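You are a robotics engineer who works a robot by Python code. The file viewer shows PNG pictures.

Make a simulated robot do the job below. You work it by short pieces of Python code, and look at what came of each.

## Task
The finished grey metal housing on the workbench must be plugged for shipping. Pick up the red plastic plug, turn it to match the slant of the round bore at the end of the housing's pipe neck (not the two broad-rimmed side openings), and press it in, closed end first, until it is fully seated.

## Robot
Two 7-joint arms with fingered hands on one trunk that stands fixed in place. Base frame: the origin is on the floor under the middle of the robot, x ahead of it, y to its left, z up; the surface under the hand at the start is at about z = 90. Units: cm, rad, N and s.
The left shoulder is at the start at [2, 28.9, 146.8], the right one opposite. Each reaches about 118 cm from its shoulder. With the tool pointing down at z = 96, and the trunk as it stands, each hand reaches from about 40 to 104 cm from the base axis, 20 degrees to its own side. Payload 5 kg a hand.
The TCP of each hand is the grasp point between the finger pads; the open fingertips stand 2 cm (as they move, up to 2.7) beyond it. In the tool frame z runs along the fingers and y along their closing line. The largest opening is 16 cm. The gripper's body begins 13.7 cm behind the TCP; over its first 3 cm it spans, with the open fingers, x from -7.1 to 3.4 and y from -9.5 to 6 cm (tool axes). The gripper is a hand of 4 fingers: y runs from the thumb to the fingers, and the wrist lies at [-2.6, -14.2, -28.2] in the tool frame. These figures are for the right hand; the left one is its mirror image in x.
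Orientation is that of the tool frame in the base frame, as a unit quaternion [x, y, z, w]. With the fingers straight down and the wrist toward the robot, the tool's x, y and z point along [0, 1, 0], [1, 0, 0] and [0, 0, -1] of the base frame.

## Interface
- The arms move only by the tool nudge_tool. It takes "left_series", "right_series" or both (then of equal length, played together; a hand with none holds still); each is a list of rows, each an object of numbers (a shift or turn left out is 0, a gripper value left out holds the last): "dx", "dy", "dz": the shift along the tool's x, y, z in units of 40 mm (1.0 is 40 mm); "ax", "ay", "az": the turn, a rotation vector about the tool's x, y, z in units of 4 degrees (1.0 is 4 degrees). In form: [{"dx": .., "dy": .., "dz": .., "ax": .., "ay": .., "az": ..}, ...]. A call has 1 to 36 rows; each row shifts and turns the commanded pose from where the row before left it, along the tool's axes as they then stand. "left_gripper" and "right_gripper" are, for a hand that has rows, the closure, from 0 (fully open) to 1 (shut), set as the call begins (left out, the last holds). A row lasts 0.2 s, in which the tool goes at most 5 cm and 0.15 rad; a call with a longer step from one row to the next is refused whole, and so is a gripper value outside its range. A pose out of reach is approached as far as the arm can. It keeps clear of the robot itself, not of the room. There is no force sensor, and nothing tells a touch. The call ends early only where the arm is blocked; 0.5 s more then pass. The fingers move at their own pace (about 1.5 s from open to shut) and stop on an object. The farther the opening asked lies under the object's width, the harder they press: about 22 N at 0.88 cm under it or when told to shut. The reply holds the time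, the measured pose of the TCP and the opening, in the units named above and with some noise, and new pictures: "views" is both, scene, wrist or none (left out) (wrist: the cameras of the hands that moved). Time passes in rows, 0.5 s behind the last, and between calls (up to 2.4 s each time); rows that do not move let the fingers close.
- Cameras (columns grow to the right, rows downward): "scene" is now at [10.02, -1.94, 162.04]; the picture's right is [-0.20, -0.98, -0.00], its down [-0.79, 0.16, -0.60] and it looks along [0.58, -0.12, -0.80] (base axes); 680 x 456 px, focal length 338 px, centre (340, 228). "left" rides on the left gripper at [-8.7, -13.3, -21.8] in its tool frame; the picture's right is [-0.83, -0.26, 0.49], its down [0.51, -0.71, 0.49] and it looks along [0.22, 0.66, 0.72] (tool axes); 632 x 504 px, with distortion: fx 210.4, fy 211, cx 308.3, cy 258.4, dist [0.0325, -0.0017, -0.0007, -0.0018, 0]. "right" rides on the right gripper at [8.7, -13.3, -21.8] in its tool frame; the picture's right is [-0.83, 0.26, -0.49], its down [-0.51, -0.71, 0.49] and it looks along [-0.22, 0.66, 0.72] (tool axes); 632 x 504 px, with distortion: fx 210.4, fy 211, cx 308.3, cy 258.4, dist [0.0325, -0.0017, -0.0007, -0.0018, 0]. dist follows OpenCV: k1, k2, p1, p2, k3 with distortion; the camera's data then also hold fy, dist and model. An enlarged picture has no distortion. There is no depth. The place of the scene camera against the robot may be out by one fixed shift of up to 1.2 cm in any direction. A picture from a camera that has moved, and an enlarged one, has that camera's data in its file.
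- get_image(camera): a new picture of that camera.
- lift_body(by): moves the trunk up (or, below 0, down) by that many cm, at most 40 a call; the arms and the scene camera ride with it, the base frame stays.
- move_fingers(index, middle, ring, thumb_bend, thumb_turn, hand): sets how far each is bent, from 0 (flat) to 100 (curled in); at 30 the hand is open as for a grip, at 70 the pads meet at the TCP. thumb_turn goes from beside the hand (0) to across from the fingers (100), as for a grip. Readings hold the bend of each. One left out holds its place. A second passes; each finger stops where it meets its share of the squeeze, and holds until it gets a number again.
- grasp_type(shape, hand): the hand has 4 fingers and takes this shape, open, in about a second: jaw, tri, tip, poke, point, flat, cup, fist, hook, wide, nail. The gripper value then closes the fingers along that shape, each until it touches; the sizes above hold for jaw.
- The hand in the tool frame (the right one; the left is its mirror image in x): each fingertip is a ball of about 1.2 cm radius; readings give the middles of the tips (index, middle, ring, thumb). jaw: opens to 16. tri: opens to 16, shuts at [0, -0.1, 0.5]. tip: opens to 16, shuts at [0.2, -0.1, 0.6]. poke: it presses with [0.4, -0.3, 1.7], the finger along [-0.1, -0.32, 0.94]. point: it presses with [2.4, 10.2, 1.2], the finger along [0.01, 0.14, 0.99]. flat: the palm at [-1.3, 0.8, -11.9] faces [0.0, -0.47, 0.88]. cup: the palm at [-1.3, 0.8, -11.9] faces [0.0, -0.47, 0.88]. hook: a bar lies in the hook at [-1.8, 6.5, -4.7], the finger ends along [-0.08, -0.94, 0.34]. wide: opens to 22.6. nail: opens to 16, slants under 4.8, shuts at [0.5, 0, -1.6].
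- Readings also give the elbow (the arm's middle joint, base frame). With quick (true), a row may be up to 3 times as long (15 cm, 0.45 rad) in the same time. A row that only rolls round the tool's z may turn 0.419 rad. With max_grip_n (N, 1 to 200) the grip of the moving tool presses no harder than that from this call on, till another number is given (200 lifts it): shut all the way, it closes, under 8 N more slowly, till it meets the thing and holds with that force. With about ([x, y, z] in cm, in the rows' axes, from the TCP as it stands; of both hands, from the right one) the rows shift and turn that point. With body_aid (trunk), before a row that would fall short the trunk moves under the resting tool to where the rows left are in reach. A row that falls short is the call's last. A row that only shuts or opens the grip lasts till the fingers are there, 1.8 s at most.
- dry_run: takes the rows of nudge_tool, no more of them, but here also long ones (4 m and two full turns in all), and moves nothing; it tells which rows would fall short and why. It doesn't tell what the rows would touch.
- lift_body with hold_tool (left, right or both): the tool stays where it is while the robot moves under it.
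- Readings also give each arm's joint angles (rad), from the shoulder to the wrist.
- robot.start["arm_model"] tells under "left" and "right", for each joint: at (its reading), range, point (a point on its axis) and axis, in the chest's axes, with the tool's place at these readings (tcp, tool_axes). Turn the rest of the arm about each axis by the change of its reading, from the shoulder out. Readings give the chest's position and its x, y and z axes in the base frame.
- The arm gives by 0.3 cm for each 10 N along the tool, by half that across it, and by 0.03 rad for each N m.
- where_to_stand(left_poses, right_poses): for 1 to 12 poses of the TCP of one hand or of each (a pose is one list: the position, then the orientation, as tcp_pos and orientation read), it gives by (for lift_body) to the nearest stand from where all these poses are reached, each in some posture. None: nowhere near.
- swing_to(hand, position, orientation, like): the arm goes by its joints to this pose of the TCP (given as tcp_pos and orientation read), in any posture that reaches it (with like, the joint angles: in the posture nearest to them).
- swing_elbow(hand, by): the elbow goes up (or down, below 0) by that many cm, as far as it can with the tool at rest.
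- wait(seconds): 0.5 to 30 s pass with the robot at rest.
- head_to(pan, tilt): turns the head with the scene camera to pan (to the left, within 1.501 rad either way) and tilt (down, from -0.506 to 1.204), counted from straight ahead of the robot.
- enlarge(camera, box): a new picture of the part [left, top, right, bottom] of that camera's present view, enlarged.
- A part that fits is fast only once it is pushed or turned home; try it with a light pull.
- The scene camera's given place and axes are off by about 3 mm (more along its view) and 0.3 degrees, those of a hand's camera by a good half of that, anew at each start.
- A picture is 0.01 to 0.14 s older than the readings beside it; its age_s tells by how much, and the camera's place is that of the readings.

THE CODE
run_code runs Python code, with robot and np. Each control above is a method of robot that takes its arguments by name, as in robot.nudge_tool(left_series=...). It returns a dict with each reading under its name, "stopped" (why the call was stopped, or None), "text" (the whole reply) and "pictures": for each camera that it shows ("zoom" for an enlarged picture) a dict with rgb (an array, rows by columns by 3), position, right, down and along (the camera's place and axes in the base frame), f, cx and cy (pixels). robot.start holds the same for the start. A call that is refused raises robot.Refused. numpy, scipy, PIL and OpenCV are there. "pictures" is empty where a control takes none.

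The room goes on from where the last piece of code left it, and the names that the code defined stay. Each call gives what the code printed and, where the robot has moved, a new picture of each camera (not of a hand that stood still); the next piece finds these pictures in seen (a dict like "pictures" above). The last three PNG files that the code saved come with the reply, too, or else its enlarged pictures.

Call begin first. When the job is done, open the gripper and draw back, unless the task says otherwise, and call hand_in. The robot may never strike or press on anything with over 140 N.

Request:
begin()

```text
The code runs in /workdir/runs/start0.
t: 0.0
left_tcp_pos: [72.76, 17.84, 123.16]
left_orientation: [0.708, 0.706, 0.0, -0.002]
left_opening: 15.94
left_shape: jaw
left_bend: [30.0, 30.0, 30.0, 30.0, 97.0]
left_fingertips: [[-1.07, 9.07, 0.53], [1.97, 9.18, 0.59], [4.85, 9.37, 0.04], [0.03, -9.3, 0.37]]
left_joint angles: [2.562, -0.166, 0.052, 1.883, 0.284, -0.024, -0.112]
left_elbow: [29.08, 21.18, 181.86]
right_tcp_pos: [54.76, -42.46, 128.29]
right_orientation: [0.708, 0.706, 0.0, -0.001]
right_opening: 15.97
right_shape: jaw
right_bend: [30.0, 30.0, 30.0, 30.0, 97.0]
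right_fingertips: [[1.05, 9.09, 0.48], [-1.9, 9.19, 0.62], [-4.87, 9.27, -0.07], [0.03, -9.34, 0.29]]
right_joint angles: [2.979, 0.307, -0.283, 2.288, -0.26, 0.003, -0.155]
right_elbow: [11.85, -43.47, 188.02]
trunk travel left (down, up): [-47.0, 22.0]
chest position: [0.97, -0.26, 146.76]
chest axes: [[1.0, -0.0004, -0.0065], [0.0004, 1.0, 0.0018], [0.0065, -0.0018, 1.0]]
head pan, tilt: [-0.202, 0.925]
at 0 s; pictures: scene, right, left
```

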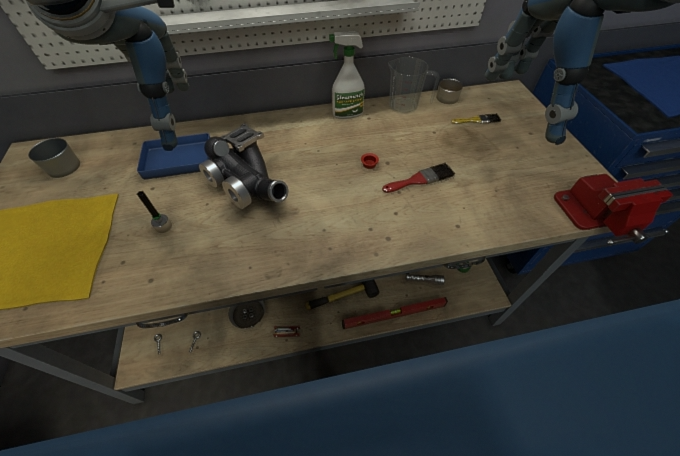

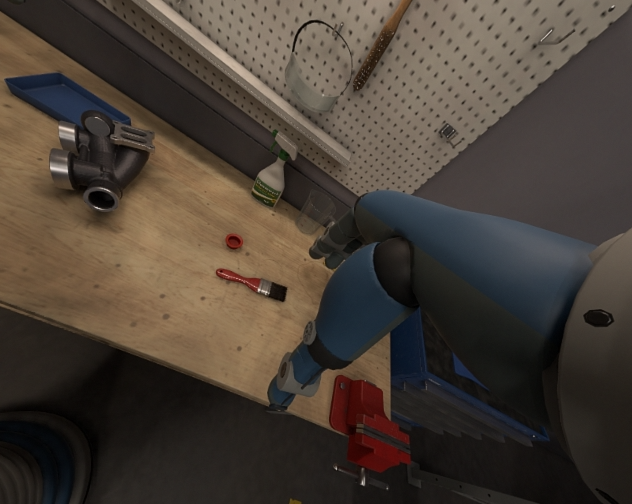

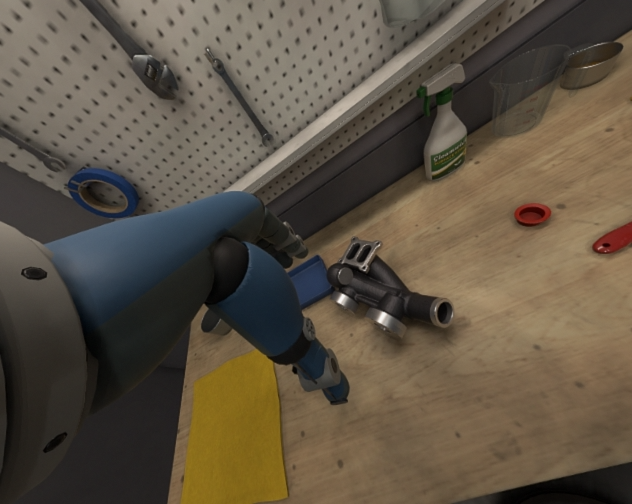

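```python
import numpy as np, cv2
from PIL import Image
print(robot.start.keys())
print(robot.start['arm_model'])
for k,v in robot.start['pictures'].items():
    print(k,{a:b for a,b in v.items() if a!='rgb'})
def save(p,name):
    Image.fromarray(np.asarray(p['rgb'] if isinstance(p,dict) else p).astype(np.uint8)).save(name)
def enl(cam,box,name=None):
    r=robot.enlarge(camera=cam,box=box)
    p=r['pictures']['zoom']
    if name: save(p,name)
    return p
z1=enl('scene',[190,115,310,225],'z1.png')
z2=enl('scene',[345,140,395,180],'z2.png')
z3=enl('right',[35,100,175,225],'z3.png')
for z in (z1,z2,z3): print({a:b for a,b in z.items() if a!='rgb'}, z['rgb'].shape)
```

```text
dict_keys(['stopped', 'text', 't', 'left_tcp_pos', 'left_orientation', 'left_opening', 'left_shape', 'left_bend', 'left_fingertips', 'left_joint angles', 'left_elbow', 'right_tcp_pos', 'right_orientation', 'right_opening', 'right_shape', 'right_bend', 'right_fingertips', 'right_joint angles', 'right_elbow', 'trunk travel left (down, up)', 'chest position', 'chest axes', 'head pan, tilt', 'pictures', 'arm_model'])
{'left': {'at': [2.56179, -0.16511, 0.05184, 1.88251, 0.28501, -0.02426, -0.11222], 'range': [[-1.15192, 2.96706], [-0.40143, 2.56563], [-2.56563, 2.56563], [0.03491, 2.51327], [-2.86234, 2.86234], [-2.00713, 2.00713], [-3.00197, 3.00197]], 'point': [[1.05, 21.09, 0.06], [1.05, 29.17, 0.05], [8.22, 26.99, 11.17], [27.86, 21.71, 35.22], [38.84, 21.12, 27.11], [56.52, 21.13, 5.31], [59.88, 21.12, 0.96]], 'axis': [[0.0, -1.0, 0.0018], [-0.8401, 0.001, 0.5424], [-0.535, 0.1629, -0.829], [0.1326, 0.9853, 0.108], [-0.6301, -0.0003, 0.7765], [0.0878, -0.9936, 0.0709], [-0.6112, 0.0024, 0.7915]], 'slides': [False, False, False, False, False, False, False], 'tcp': [71.1, 18.41, -22.7], 'tool_axes':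 [[0.0007, 1.0, -0.0025], [0.9999, -0.0007, 0.0118], [0.0118, -0.0025, -0.9999]]}, 'right': {'at': [2.9784, 0.3077, -0.28205, 2.28743, -0.25936, 0.00419, -0.15464], 'range': [[-1.15192, 2.96706], [-0.40143, 2.56563], [-2.56563, 2.56563], [0.03491, 2.51327], [-2.86234, 2.86234], [-2.00713, 2.00713], [-3.00197, 3.00197]], 'point': [[1.05, -20.56, 0.14], [1.05, -28.64, 0.15], [3.04, -32.68, 12.79], [10.94, -43.03, 41.47], [21.48, -44.45, 32.91], [38.54, -44.52, 10.62], [41.9, -44.54, 6.27]], 'axis': [[0.0, -1.0, 0.0018], [0.9878, -0.0003, -0.156], [0.1487, -0.3011, 0.9419], [0.3203, 0.9158, 0.2423], [0.6078, -0.0025, -0.7941], [-0.1232, -0.9882, -0.0912], [0.6111, -0.0032, -0.7915]], 'slides': [False, False, False, False, False, False, False], 'tcp': [53.12, -41.98, -17.41], 'tool_axes': [[0.0013, 1.0, -0.003], [0.9999, -0.0012, 0.0117], [0.0117, -0.003, -0.9999]]}}
scene {'position': array([ 10.02,  -1.94, 162.04]), 'right': array([-2.020e-01, -9.794e-01, -5.000e-04]), 'down': array([-0.7858,  0.1623, -0.5968]), 'along': array([ 0.5845, -0.1202, -0.8024]), 'f': 337.8, 'cx': 340.0, 'cy': 228.0, 'age_s': 0.027}
right {'position': array([ 41.5 , -33.87, 150.31]), 'right': array([ 0.2575, -0.8352,  0.486 ]), 'down': array([-0.7105, -0.5045, -0.4905]), 'along': array([ 0.6549, -0.219 , -0.7233]), 'f': 210.4, 'cx': 308.3, 'cy': 258.4, 'fy': 211.0, 'dist': array([ 0.0325, -0.0017, -0.0007, -0.0018,  0.    ]), 'model': 'radial', 'age_s': 0.041}
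left {'position': array([ 59.34,   9.36, 144.97]), 'right': array([-0.2599, -0.8332, -0.4881]), 'down': array([-0.7095,  0.5077, -0.4889]), 'along': array([ 0.6552,  0.2192, -0.723 ]), 'f': 210.4, 'cx': 308.3, 'cy': 258.4, 'fy': 211.0, 'dist': array([ 0.0325, -0.0017, -0.0007, -0.0018,  0.    ]), 'model': 'radial', 'age_s': 0.029}
{'position': array([ 10.02,  -1.94, 162.04]), 'right': array([-2.020e-01, -9.794e-01, -5.000e-04]), 'down': array([-0.7858,  0.1623, -0.5968]), 'along': array([ 0.5845, -0.1202, -0.8024]), 'f': 1400.2, 'cx': 713.1, 'cy': 468.4, 'age_s': 0.027} (456, 680, 3)
{'position': array([ 10.02,  -1.94, 162.04]), 'right': array([-2.020e-01, -9.794e-01, -5.000e-04]), 'down': array([-0.7858,  0.1623, -0.5968]), 'along': array([ 0.5845, -0.1202, -0.8024]), 'f': 3850.4, 'cx': -2.0, 'cy': 1003.2, 'age_s': 0.027} (456, 680, 3)
{'position': array([ 41.5 , -33.87, 150.31]), 'right': array([ 0.2575, -0.8352,  0.486 ]), 'down': array([-0.7105, -0.5045, -0.4905]), 'along': array([ 0.6549, -0.219 , -0.7233]), 'f': 873.1, 'cx': 1121.8, 'cy': 634.9, 'age_s': 0.041} (504, 632, 3)
at 0 s; pictures: z1.png, z2.png, z3.png
```

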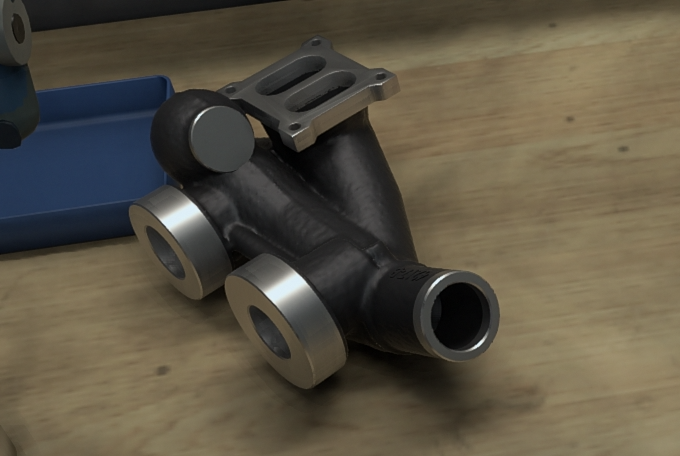

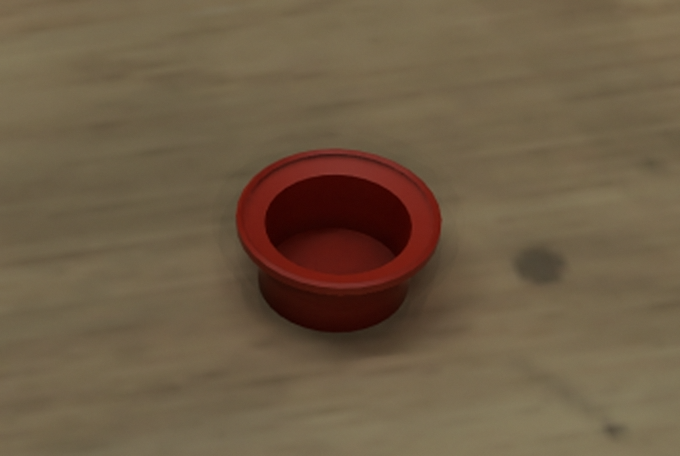

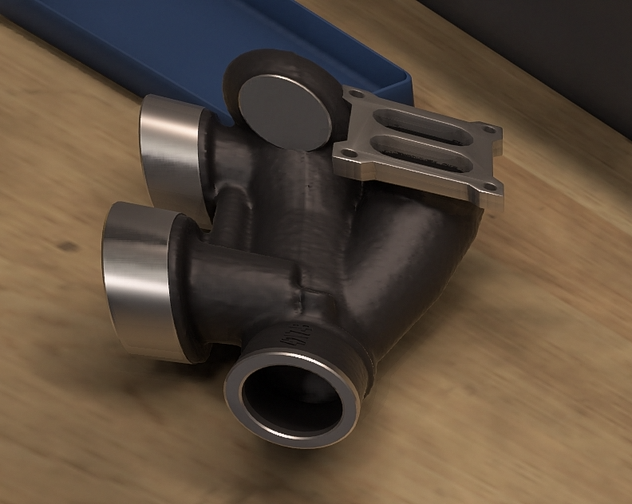

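```python
B={}
B['s']=enl('scene',[255,172,303,208],'b_s.png')
B['r']=enl('right',[74,176,130,222],'b_r.png')
B['l']=enl('left',[412,289,472,337],'b_l.png')
for z in B.values(): print({a:b for a,b in z.items() if a!='rgb'}, z['rgb'].shape)
```

```text
{'position': array([ 10.02,  -1.94, 162.04]), 'right': array([-2.020e-01, -9.794e-01, -5.000e-04]), 'down': array([-0.7858,  0.1623, -0.5968]), 'along': array([ 0.5845, -0.1202, -0.8024]), 'f': 4278.2, 'cx': 1112.7, 'cy': 709.3, 'age_s': 0.027} (456, 680, 3)
{'position': array([ 41.5 , -33.87, 150.31]), 'right': array([ 0.2575, -0.8352,  0.486 ]), 'down': array([-0.7105, -0.5045, -0.4905]), 'along': array([ 0.6549, -0.219 , -0.7233]), 'f': 2355.3, 'cx': 2542.3, 'cy': 892.8, 'age_s': 0.041} (504, 632, 3)
{'position': array([ 59.34,   9.36, 144.97]), 'right': array([-0.2599, -0.8332, -0.4881]), 'down': array([-0.7095,  0.5077, -0.4889]), 'along': array([ 0.6552,  0.2192, -0.723 ]), 'f': 2231.2, 'cx': -1084.5, 'cy': -319.1, 'age_s': 0.029} (504, 632, 3)
at 0 s; pictures: b_s.png, b_r.png, b_l.png
```

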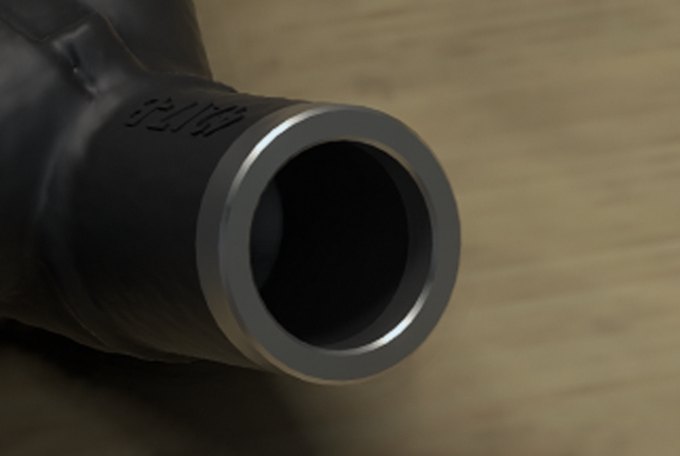

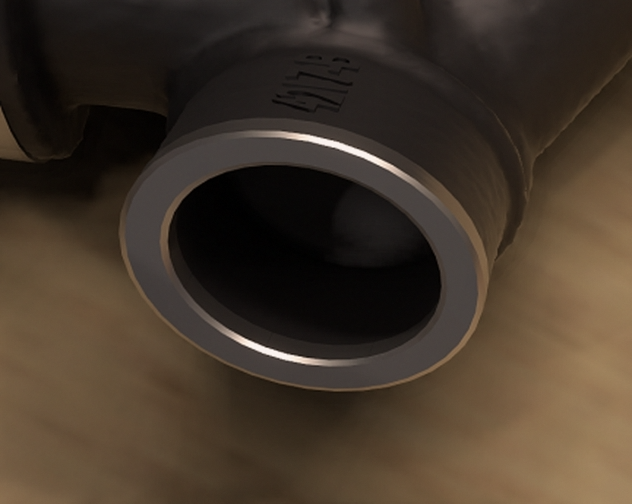

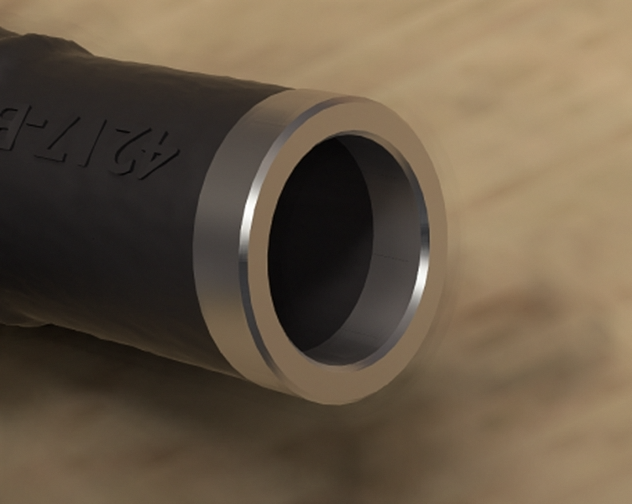

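```python
P={}
P['s']=enl('scene',[345,140,395,180],'p_s.png')
P['r']=enl('right',[214,226,254,258],'p_r.png')
P['l']=enl('left',[503,190,563,238],'p_l.png')
for z in P.values(): print({a:b for a,b in z.items() if a!='rgb'}, z['rgb'].shape)
```

```text
{'position': array([ 10.02,  -1.94, 162.04]), 'right': array([-2.020e-01, -9.794e-01, -5.000e-04]), 'down': array([-0.7858,  0.1623, -0.5968]), 'along': array([ 0.5845, -0.1202, -0.8024]), 'f': 3850.4, 'cx': -2.0, 'cy': 1003.2, 'age_s': 0.027} (456, 680, 3)
{'position': array([ 41.5 , -33.87, 150.31]), 'right': array([ 0.2575, -0.8352,  0.486 ]), 'down': array([-0.7105, -0.5045, -0.4905]), 'along': array([ 0.6549, -0.219 , -0.7233]), 'f': 3343.9, 'cx': 1488.3, 'cy': 510.4, 'age_s': 0.041} (504, 632, 3)
{'position': array([ 59.34,   9.36, 144.97]), 'right': array([-0.2599, -0.8332, -0.4881]), 'down': array([-0.7095,  0.5077, -0.4889]), 'along': array([ 0.6552,  0.2192, -0.723 ]), 'f': 2260.9, 'cx': -2027.6, 'cy': 713.1, 'age_s': 0.029} (504, 632, 3)
at 0 s; pictures: p_s.png, p_r.png, p_l.png
```

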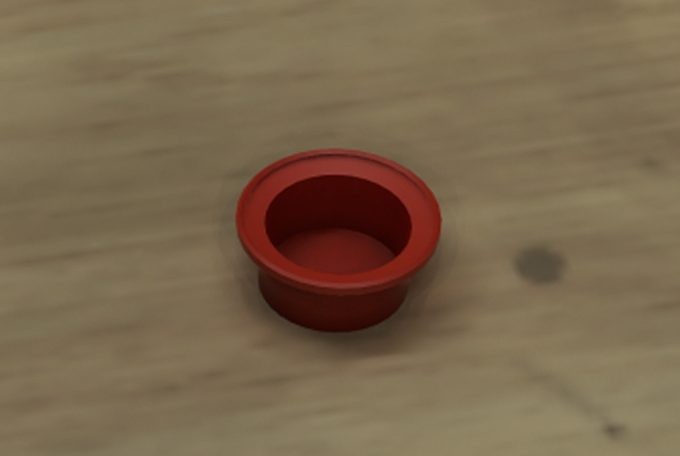

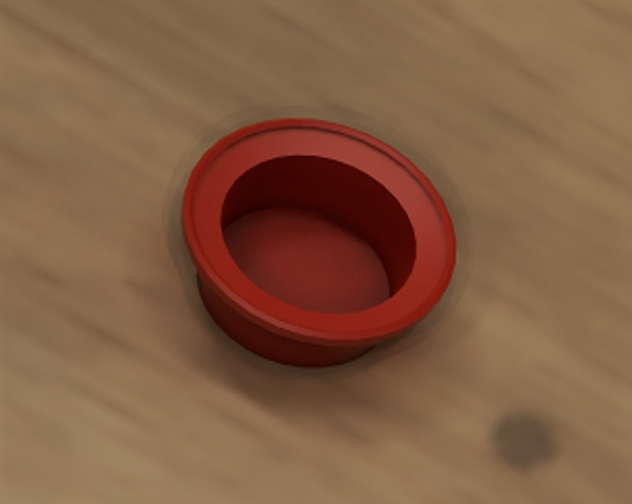

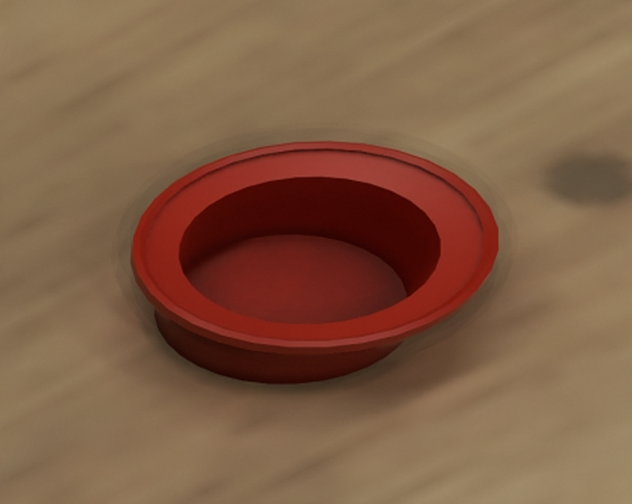

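```python
from scipy.optimize import least_squares
from scipy.spatial.transform import Rotation as Rot
from scipy.ndimage import map_coordinates, gaussian_filter
np.set_printoptions(precision=3,suppress=True,linewidth=160)
def unit(v): v=np.asarray(v,float); return v/np.linalg.norm(v)
def camR(p): return np.array([p['right'],p['down'],p['along']],float)
def proj(p,X):
    X=np.atleast_2d(X)
    c=(X-p['position'])@camR(p).T
    x=c[:,0]/c[:,2]; y=c[:,1]/c[:,2]
    if 'dist' in p and p['dist'] is not None:
        k1,k2,p1,p2,k3=p['dist']; r2=x*x+y*y; rad=1+k1*r2+k2*r2**2+k3*r2**3
        x,y=x*rad+2*p1*x*y+p2*(r2+2*x*x), y*rad+p1*(r2+2*y*y)+2*p2*x*y
    return np.c_[p['f']*x+p['cx'],p.get('fy',p['f'])*y+p['cy']]
def ray(p,uv):
    uv=np.atleast_2d(np.asarray(uv,float))
    if 'dist' in p and p['dist'] is not None:
        K=np.array([[p['f'],0,p['cx']],[0,p.get('fy',p['f']),p['cy']],[0,0,1]])
        n=cv2.undistortPoints(uv.reshape(-1,1,2),K,np.array(p['dist'])).reshape(-1,2)
    else:
        n=(uv-[p['cx'],p['cy']])/p['f']
    d=np.c_[n,np.ones(len(n))]@camR(p)
    return d/np.linalg.norm(d,axis=1,keepdims=True)
def tri(obs):
    A=np.zeros((3,3));b=np.zeros(3)
    for p,uv in obs:
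        d=ray(p,uv)[0];M=np.eye(3)-np.outer(d,d);A+=M;b+=M@p['position']
    X=np.linalg.solve(A,b)
    res=[(np.eye(3)-np.outer(ray(p,uv)[0],ray(p,uv)[0]))@(X-p['position']) for p,uv in obs]
    return X,np.array(res)
def onz(p,uv,z):
    d=ray(p,uv); t=(z-p['position'][2])/d[:,2]; return p['position']+d*t[:,None]
def basis(n):
    n=unit(n); a=np.cross(n,[0,0,1.]) if abs(n[2])<0.95 else np.cross(n,[1.,0,0]); a=unit(a); return a,np.cross(n,a)
def circ(c,n,r,N=120):
    a,b=basis(n); t=np.linspace(0,2*np.pi,N,endpoint=False)
    return np.asarray(c)+r*(np.outer(np.cos(t),a)+np.outer(np.sin(t),b))
def nrm(az,el): return np.array([np.cos(el)*np.cos(az),np.cos(el)*np.sin(az),np.sin(el)])
def circ_res(p,uv,c,n,r):
    # pixel distance to projected circle
    pts=proj(p,circ(c,n,r,720)); uv=np.atleast_2d(uv)
    d=((uv[:,None,:]-pts[None])**2).sum(-1); i=d.argmin(1)
    t=pts[(i+1)%720]-pts[i-1]; t/=np.linalg.norm(t,axis=1,keepdims=True)
    nn=np.c_[t[:,1],-t[:,0]]
    cen=pts.mean(0); s=np.sign(((pts[i]-cen)*nn).sum(1))
    return ((uv-pts[i])*nn).sum(1)*s
def overlay(p,curves,name=None,pts=None,scale=1):
    im=np.ascontiguousarray(p['rgb']).astype(np.uint8).copy()
    if scale!=1: im=cv2.resize(im,None,fx=scale,fy=scale,interpolation=cv2.INTER_CUBIC)
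    cols=[(0,255,0),(0,255,255),(255,255,0),(255,0,255),(80,160,255),(255,255,255)]
    for k,X in enumerate(curves):
        for u in proj(p,X):
            if np.all(np.abs(u)<1e4): cv2.circle(im,(int(round((u[0]+.5)*scale-.5)),int(round((u[1]+.5)*scale-.5))),1,cols[k%6],-1)
    if pts is not None:
        for u in pts: cv2.circle(im,(int(round(u[0]*scale)),int(round(u[1]*scale))),2,(255,0,0),-1)
    if name: Image.fromarray(im).save(name)
    return im
print(tri([(B['s'],(340,246)),(B['r'],(303,263)),(B['l'],(349,251))]))
print(tri([(P['s'],(338,223)),(P['r'],(318,233)),(P['l'],(310,249))]))
# inner edge of the flat face
bi={'s':[(340,139),(432,235),(340,354),(247,255),(275,175),(405,165),(405,320),(275,325)],
    'r':[(270,163),(162,237),(320,365),(446,290),(370,187),(190,190),(210,322),(410,342)],
    'l':[(347,130),(430,235),(338,372),(268,258),(292,172),(405,160),(400,335),(285,330)]}
def f(x):
    return np.concatenate([circ_res(B[k],np.array(v,float),x[:3]+(x[6:9] if k=='s' else 0),nrm(x[3],x[4]),x[5]) for k,v in bi.items()]+[x[6:9]*3])
s=least_squares(f,[63,4,100,-2.2,0.6,2,0,0,0]);print(s.x,np.degrees(s.x[3:5]),s.fun)
bc=s.x[:3];bn=nrm(*s.x[3:5])
for k in B: overlay(B[k],[circ(bc+(s.x[6:9] if k=='s' else 0),bn,s.x[5])],'o_%s.png'%k)
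```

```text
(array([71.75 ,  1.651, 97.493]), array([[-0.032,  0.17 , -0.021],
       [ 0.163, -0.077,  0.041],
       [-0.131, -0.093, -0.02 ]]))
(array([ 84.392, -26.115,  91.925]), array([[-0.075,  0.395, -0.219],
       [ 0.13 , -0.14 ,  0.076],
       [-0.055, -0.255,  0.143]]))
[ 71.831   1.752  97.264 -11.898 -13.066   2.21    0.219  -0.289  -0.057] [-681.693 -748.639] [-0.396 -0.681 -0.176  0.924 -1.521  1.171 -0.673 -0.128 -3.698  6.053  5.491 -4.81  -5.652 -1.245  6.382 -2.808  6.869  2.029 -7.137  1.592  3.912  3.548
 -5.884 -2.938  0.656 -0.866 -0.172]
at 0 s; pictures: o_s.png, o_r.png, o_l.png
```

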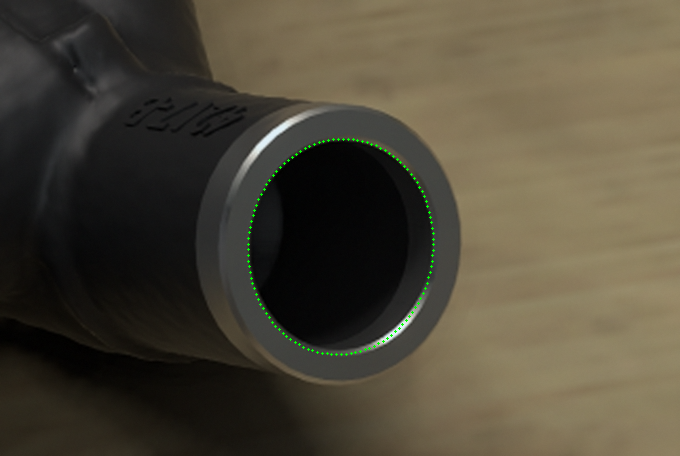

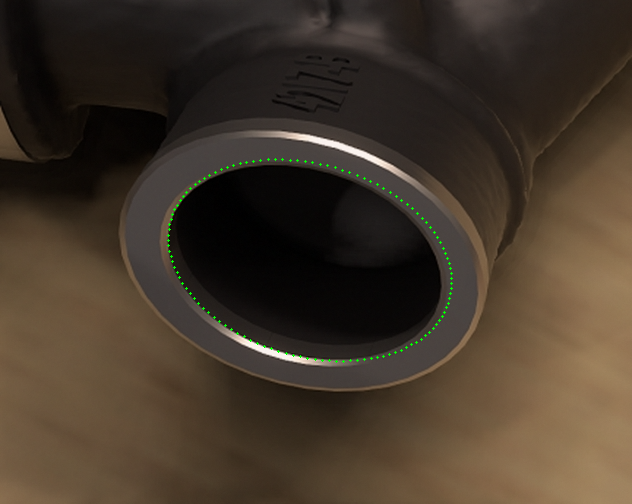

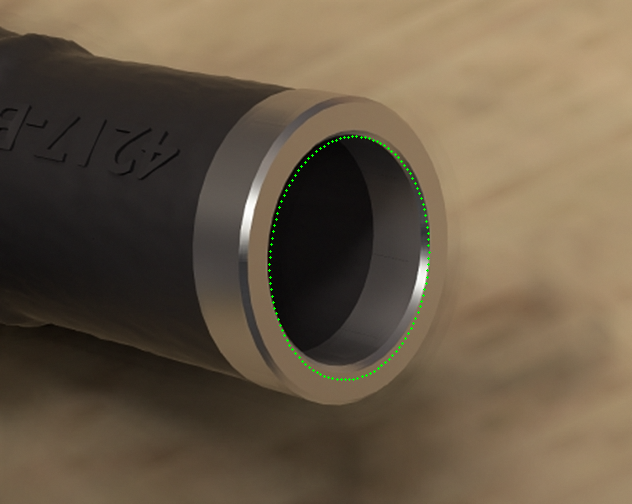

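```python
def edges(p,X,w=8,pol=0,chan=None,sig=1.0,minc=2.0):
    """refine projected curve X to the strongest gradient along the normal. pol=+1: brighter outside"""
    im=p['rgb'].astype(float)
    g=im.mean(2) if chan is None else chan(im)
    g=gaussian_filter(g,sig)
    u=proj(p,X); t=np.roll(u,-1,0)-np.roll(u,1,0); t/=np.linalg.norm(t,axis=1,keepdims=True)
    n=np.c_[t[:,1],-t[:,0]]; n*=np.sign(((u-u.mean(0))*n).sum(1))[:,None]
    s=np.arange(-w,w+.01,.25); out=[];idx=[]
    for i in range(len(u)):
        q=u[i]+s[:,None]*n[i]
        if q.min()<1 or q[:,0].max()>g.shape[1]-2 or q[:,1].max()>g.shape[0]-2: continue
        v=map_coordinates(g,[q[:,1],q[:,0]],order=3,prefilter=False); d=np.gradient(v,s)
        d=np.abs(d) if pol==0 else d*pol
        j=d.argmax()
        if d[j]>minc and 0<j<len(s)-1: out.append(q[j]);idx.append(i)
    return np.array(out),np.array(idx)
bn=-bn if bn[2]<0 else bn
print(bn)
bi={'s':[(340,139),(432,235),(340,354),(247,255),(275,175),(405,165),(405,320),(275,325)],
    'r':[(270,163),(162,237),(320,365),(446,290),(370,187),(190,190),(210,322),(410,342)],
    'l':[(347,130),(430,235),(338,372),(268,258),(292,172),(405,160),(400,335),(285,330)]}
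def f(x):
    return np.concatenate([circ_res(B[k],np.array(v,float),x[:3]+x[6+3*i:9+3*i],nrm(x[3],x[4]),x[5]) for i,(k,v) in enumerate(bi.items())]+[x[6:9]*1,x[9:]*3])
s=least_squares(f,[71.8,1.7,97.3,np.radians(-141.7),np.radians(28.6),2.2]+[0]*9);print(s.x,np.degrees(s.x[3:5]),s.fun)
bc=s.x[:3];bn=nrm(*s.x[3:5]);boff={k:s.x[6+3*i:9+3*i] for i,k in enumerate(bi)}
# plug
red=lambda im: im[...,0]-im[...,1]
pi_={'s':[(338,175),(411,226),(338,275),(265,224)],'r':[(303,155),(416,245),(335,314),(221,220)],'l':[(325,177),(440,243),(300,324),(179,256)]}
def f(x):
    return np.concatenate([circ_res(P[k],np.array(v,float),x[:3]+x[4+3*i:7+3*i],[0,0,1],x[3]) for i,(k,v) in enumerate(pi_.items())]+[x[4:7]*1,x[7:]*3])
s=least_squares(f,[84.4,-26.1,91.9,2]+[0]*9);print(s.x,s.fun)
pc=s.x[:3];poff={k:s.x[4+3*i:7+3*i] for i,k in enumerate(pi_)};pri=s.x[3]
for k in P: overlay(P[k],[circ(pc+poff[k],[0,0,1],pri),circ(pc+poff[k],[0,0,1],2.75),circ(pc+poff[k]-[0,0,2],[0,0,1],2.05)],'o_%s.png'%k)
```

```text
[-0.689 -0.544  0.479]
[71.79   1.711 97.377 -2.481  0.501  2.198  0.116 -0.256 -0.02  -0.114  0.026 -0.097  0.101  0.003  0.099] [-142.141   28.704] [-0.004 -0.746  0.237  0.876 -1.328  1.281 -0.466 -0.003  0.313  0.847  1.572  1.043  0.834 -1.889  0.33  -2.747  0.09   1.697  0.566  0.635 -0.156 -0.686
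 -1.194 -0.47   0.116 -0.256 -0.02  -0.343  0.077 -0.291  0.304  0.008  0.298]
[ 84.575 -26.051  91.49    1.946  -0.033  -0.48    0.541  -0.079   0.078   0.049   0.083  -0.025  -0.109] [ 0.336 -0.021  0.319 -0.034  0.316 -0.     0.308  0.015 -0.175 -0.191 -0.18  -0.215 -0.033 -0.48   0.541 -0.237  0.235  0.146  0.248 -0.075 -0.326]
at 0 s; pictures: o_s.png, o_r.png, o_l.png
```

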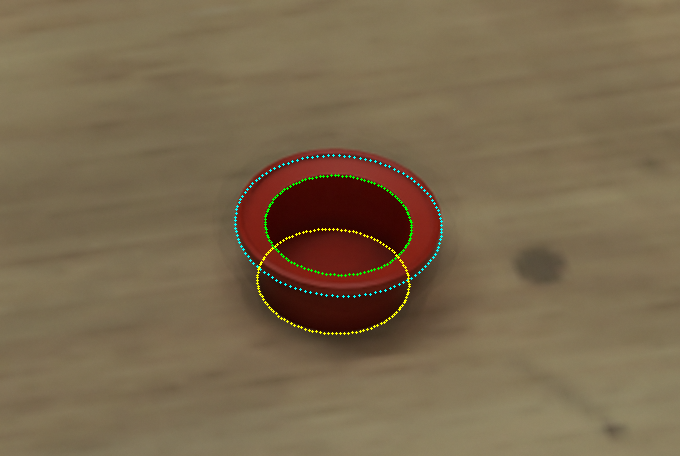

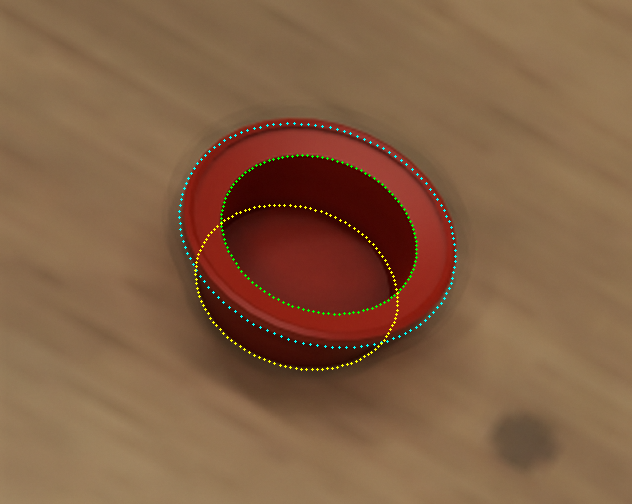

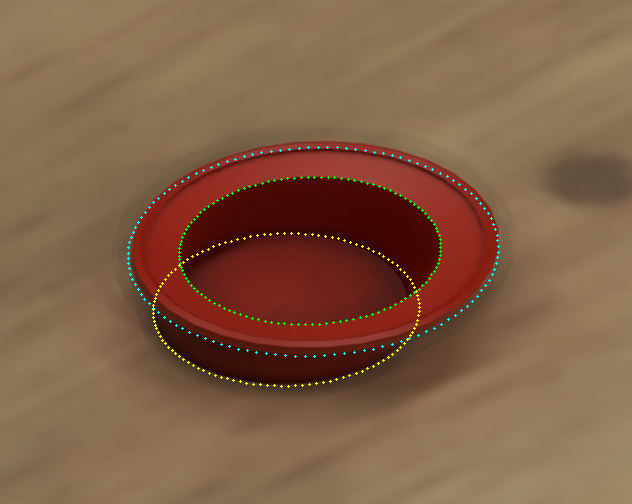

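```python
S=dict(robot.start)
def upd(r):
    for k,v in r.items():
        if k not in('pictures',): S[k]=v
    if r.get('stopped'): print('STOPPED:',r['stopped'])
    return r
def pose(h): return np.array(S[h+'_tcp_pos'],float),Rot.from_quat(S[h+'_orientation']).as_matrix()
def Rzy(z,y):
    z=unit(z); y=np.asarray(y,float); y=unit(y-z*(y@z)); return np.c_[np.cross(y,z),y,z]
def mkrows(p0,R0,p1,R1,step=2.0,astep=0.08,nmin=1):
    rv=Rot.from_matrix(R0.T@R1).as_rotvec()
    n=int(max(nmin,np.ceil(np.linalg.norm(p1-p0)/step),np.ceil(np.linalg.norm(rv)/astep)))
    rows=[];Rk=R0.copy();dR=Rot.from_rotvec(rv/n).as_matrix()
    for i in range(n):
        d=Rk.T@(p1-p0)/n/4; a=np.degrees(rv/n)/4
        rows.append(dict(dx=float(d[0]),dy=float(d[1]),dz=float(d[2]),ax=float(a[0]),ay=float(a[1]),az=float(a[2]))); Rk=Rk@dR
    return rows
def quat(R): return Rot.from_matrix(R).as_quat().tolist()
for uv in [(385,189),(400,185),(420,178),(452,170),(340,275),(200,302),(500,243)]:
    print(uv,onz(robot.start['pictures']['scene'],uv,90.3))
d=-bn
Rg=Rzy([0,0,-1],[1,0,0])
Ri=Rzy(d,[0.614,-0.789,0])
p0,R0=pose('right')
rows=mkrows(p0,R0,pc+[0,0,12],Rg,20,.5)+mkrows(pc+[0,0,12],Rg,pc+[0,0,1],Rg,20,.5)+mkrows(pc+[0,0,1],Rg,pc+[0,0,18],Rg,20,.5)+mkrows(pc+[0,0,18],Rg,bc-12*d,Ri,10,.25)+mkrows(bc-12*d,Ri,bc,Ri,4,.25)
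r=robot.dry_run(right_series=rows);print(r['text'])
r=upd(robot.grasp_type(shape='tri',hand='right'));print(r['text'])
for g in (0.45,0.55,0.66):
    r=upd(robot.nudge_tool(right_series=[{}]*4,right_gripper=g));print(g,r['right_opening'],r['right_bend'],r['right_fingertips'])
```

```text
(385, 189) [[ 73.423 -28.287  90.3  ]]
(400, 185) [[ 74.071 -33.027  90.3  ]]
(420, 178) [[ 75.611 -39.727  90.3  ]]
(452, 170) [[ 76.877 -50.388  90.3  ]]
(340, 275) [[48.519 -9.849 90.3  ]]
(200, 302) [[48.167 22.764 90.3  ]]
(500, 243) [[ 49.296 -51.855  90.3  ]]
every row is in reach
right fingertips at the last pose, as now bent (base frame): [[78.0, -4.8, 98.4], [77.0, -5.7, 95.7], [75.5, -7.0, 93.4], [66.1, 9.3, 97.4]]
t: 0.9
left_tcp_pos: [72.71, 17.89, 123.11]
left_orientation: [0.707, 0.707, 0.0, -0.002]
left_opening: 15.94
left_shape: jaw
left_bend: [30.0, 30.0, 30.0, 30.0, 97.0]
left_fingertips: [[-1.07, 9.07, 0.53], [1.97, 9.18, 0.59], [4.85, 9.37, 0.04], [0.03, -9.3, 0.37]]
left_joint angles: [2.56, -0.166, 0.051, 1.881, 0.284, -0.024, -0.112]
left_elbow: [28.96, 21.37, 181.67]
right_tcp_pos: [54.74, -42.42, 128.33]
right_orientation: [0.708, 0.706, 0.0, -0.002]
right_opening: 15.79
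right_shape: tri
right_bend: [31.0, 30.0, 94.0, 30.0, 97.0]
right_fingertips: [[1.49, 9.08, 0.47], [-1.55, 9.17, 0.53], [-4.49, -1.12, -8.38], [0.03, -9.34, 0.29]]
right_joint angles: [2.979, 0.307, -0.283, 2.288, -0.258, 0.003, -0.154]
right_elbow: [12.26, -43.01, 188.17]
trunk travel left (down, up): [-47.0, 22.0]
chest position: [0.96, -0.25, 146.76]
chest axes: [[1.0, 0.0001, -0.0064], [0.0, 1.0, 0.0018], [0.0064, -0.0018, 1.0]]
head pan, tilt: [-0.202, 0.925]
0.45 8.88 [48.0, 48.0, 95.0, 48.0, 100.0] [[1.5, 5.59, 0.6], [-1.52, 5.64, 0.62], [-4.5, -1.16, -8.72], [-0.03, -5.76, 0.47]]
0.55 7.13 [52.0, 52.0, 95.0, 52.0, 100.0] [[1.53, 4.87, 0.6], [-1.54, 4.8, 0.62], [-4.5, -1.16, -8.72], [-0.02, -4.98, 0.54]]
0.66 5.34 [56.0, 56.0, 95.0, 57.0, 100.0] [[1.46, 3.91, 0.65], [-1.52, 3.92, 0.71], [-4.5, -1.16, -8.72], [0.0, -4.09, 0.45]]
at 7 s; pictures: scene, right
```

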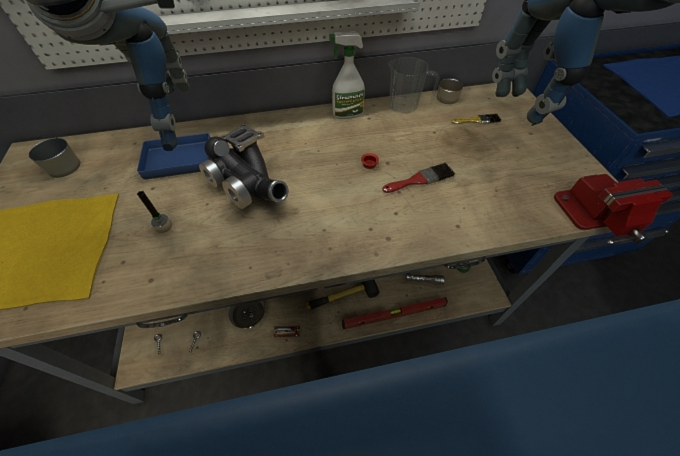

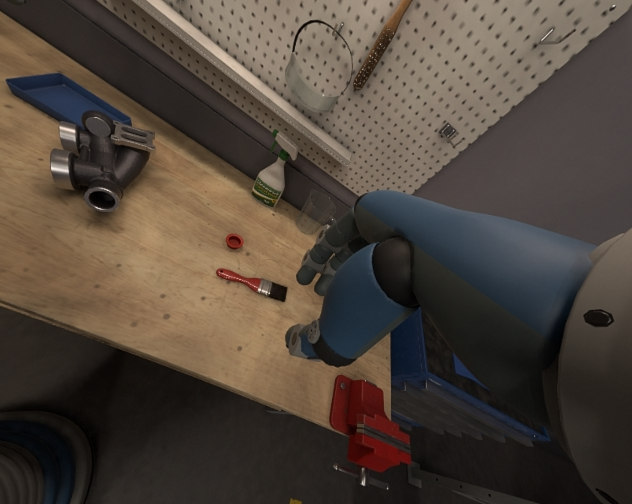

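```python
def show(h):
    p,R=pose(h); print(h,'pos',p,'z',R[:,2],'y',R[:,1],'open',S[h+'_opening'],'t',S['t'])
def goto(h,p1,R1=None,step=2.0,astep=0.08,grip=None,pad=0,start=None,**kw):
    p0,R0=pose(h) if start is None else start
    if R1 is None: R1=R0
    rows=mkrows(p0,R0,np.asarray(p1,float),R1,step,astep)+[{}]*pad
    while rows:
        a={h+'_series':rows[:36]}; rows=rows[36:]
        if grip is not None: a[h+'_gripper']=grip
        r=upd(robot.nudge_tool(**a,**kw))
        if r.get('stopped'): break
    p,R=pose(h)
    print(h,'err',p-p1,'rot err deg',np.degrees(Rot.from_matrix(R@R1.T).as_rotvec()),'open',S[h+'_opening'])
    return r
goto('right',pc+[0,0,12],Rg,grip=0.45,pad=2)
show('right');print(S['right_joint angles'],S['right_elbow'],S['chest position'])
```

```text
right err [ 0.025 -0.079  0.24 ] rot err deg [-0.162 -0.162 -0.162] open 8.49
right pos [ 84.6  -26.13 103.73] z [ 0.003 -0.003 -1.   ] y [ 1.    -0.003  0.003] open 8.49 t 12.9
[2.061, -0.009, -0.005, 1.468, -0.024, 0.065, 0.035] [43.18, -28.57, 164.94] [1.26, -0.1, 146.6]
at 13 s; pictures: scene, right
```

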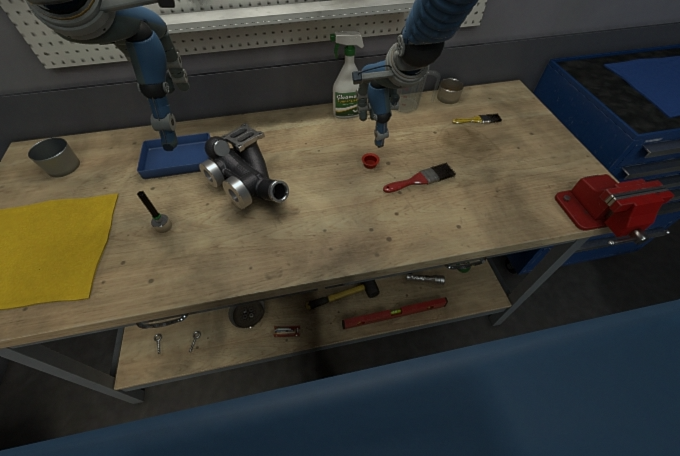

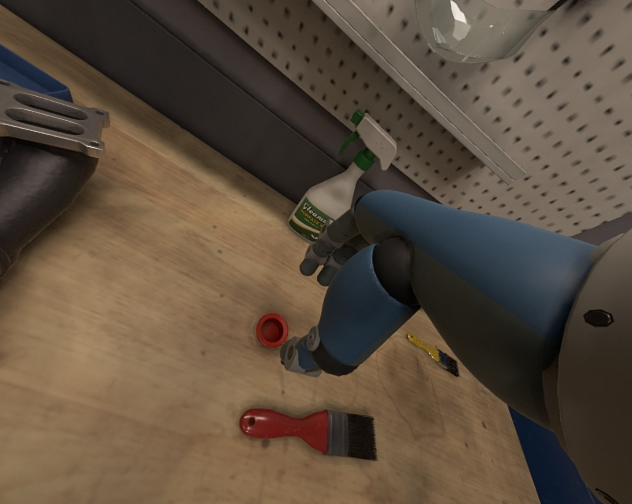

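```python
P['r2']=enl('right',[246,308,300,352],'p_r2.png')
z=enl('right',[250,235,370,385],'f_r.png')
z=enl('left',[490,70,620,240],'f_l.png')
print({a:b for a,b in P['r2'].items() if a!='rgb'})
```

```text
{'position': array([ 71.2 , -17.48, 125.51]), 'right': array([ 0.256, -0.834,  0.489]), 'down': array([-0.708, -0.506, -0.492]), 'along': array([ 0.658, -0.22 , -0.721]), 'f': 2431.4, 'cx': 720.6, 'cy': -568.7, 'age_s': 0.037}
at 13 s; pictures: p_r2.png, f_r.png, f_l.png
```

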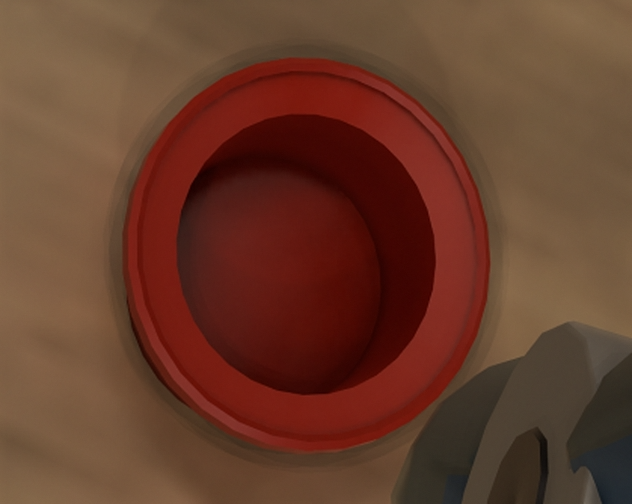

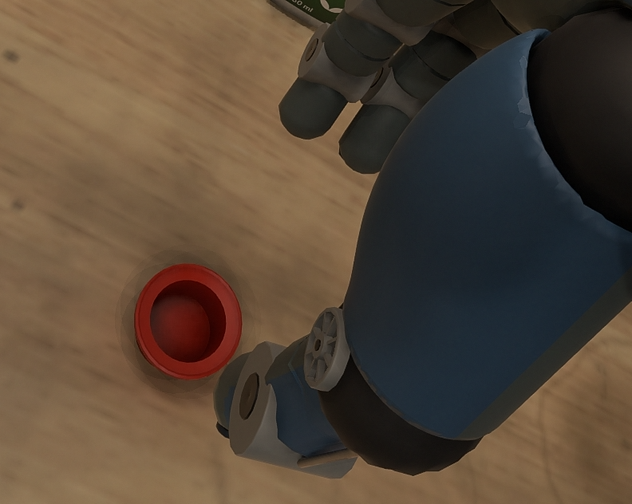

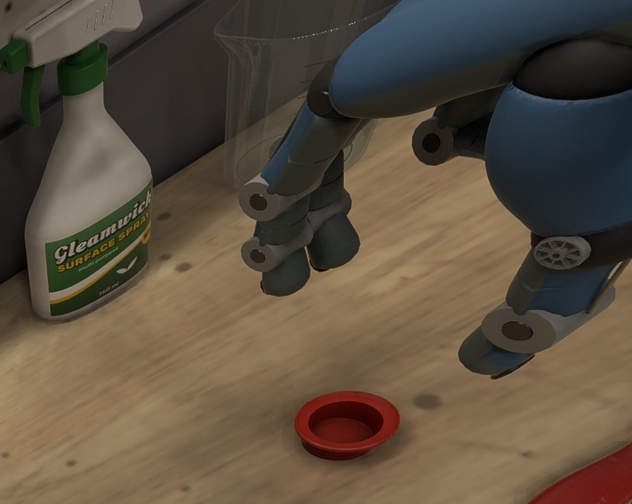

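```python
def fit_circle_views(views,c0,n0,r0,pol,w=8,chan=None,fixn=False,offw=None,iters=3,offs=None,sel=None,minc=1.0):
    keys=list(views); c=np.array(c0,float); n=unit(n0); r=r0
    offs={k:(offs[k].copy() if offs and k in offs else np.zeros(3)) for k in keys}
    for it in range(iters):
        E={}
        for k in keys:
            X=circ(c+offs[k],n,r,90)
            e,i=edges(views[k],X,w if it==0 else max(3,w/2),pol,chan,minc=minc)
            if sel is not None: m=sel(k,e); e=e[m]
            E[k]=e
        a,b=basis(n)
        def f(x):
            nn=n if fixn else unit(n+x[3]*a+x[4]*b)
            return np.concatenate([circ_res(views[k],E[k],x[:3]+x[6+3*i:9+3*i],nn,x[5]) for i,k in enumerate(keys)]+[x[6+3*i:9+3*i]*(offw or {}).get(k,3) for i,k in enumerate(keys)]+[x[3:5]*0.01])
        x0=np.r_[c,0,0,r,np.concatenate([offs[k] for k in keys])]
        s=least_squares(f,x0,loss='soft_l1',f_scale=0.7,diff_step=None,x_scale=0.1)
        c=s.x[:3]; r=s.x[5]; n=n if fixn else unit(n+s.x[3]*a+s.x[4]*b)
        offs={k:s.x[6+3*i:9+3*i] for i,k in enumerate(keys)}
    print('c',c,'n',n,'r %.3f'%r,'med res %.2f'%np.median(np.abs(s.fun)),{k:(offs[k],len(E[k])) for k in keys})
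    return c,n,r,offs,E
redc=lambda im: im[...,0]
X,res=tri([(P['r'],(318,234)),(P['r2'],(306,254)),(P['l'],(310,250))]);print(X,res)
d_=ray(P['r2'],(306,254))[0]; o=(pc-P['r2']['position']); poff['r2']=o-d_*(o@d_); poff['r2']*=-1
c,n,r,offs,E=fit_circle_views(P,pc,[0,0,1],1.95,+1,10,redc,offw={'s':1},offs=poff)
pc=c;poff=offs
for k in ('r2','l','s'):
    overlay(P[k],[circ(c+offs[k],[0,0,1],r),circ(c+offs[k]+[0,0,.15],[0,0,1],2.68),circ(c+offs[k]-[0,0,1.9],[0,0,1],2.0),circ(c+offs[k]-[0,0,.1],[0,0,1],2.68)],'o_%s.png'%k,scale=2)
```

```text
[ 84.38  -26.023  91.645] [[-0.002 -0.062 -0.01 ]
 [ 0.116  0.149  0.007]
 [-0.114 -0.087  0.004]]
c [ 84.278 -26.016  91.91 ] n [ 0. -0.  1.] r 1.938 med res 0.02 {'s': (array([-0.378, -0.296,  0.75 ]), 90), 'r': (array([-0.035,  0.01 , -0.021]), 90), 'l': (array([ 0.292,  0.073, -0.322]), 90), 'r2': (array([-0.126, -0.051,  0.203]), 90)}
at 13 s; pictures: o_r2.png, o_l.png, o_s.png
```

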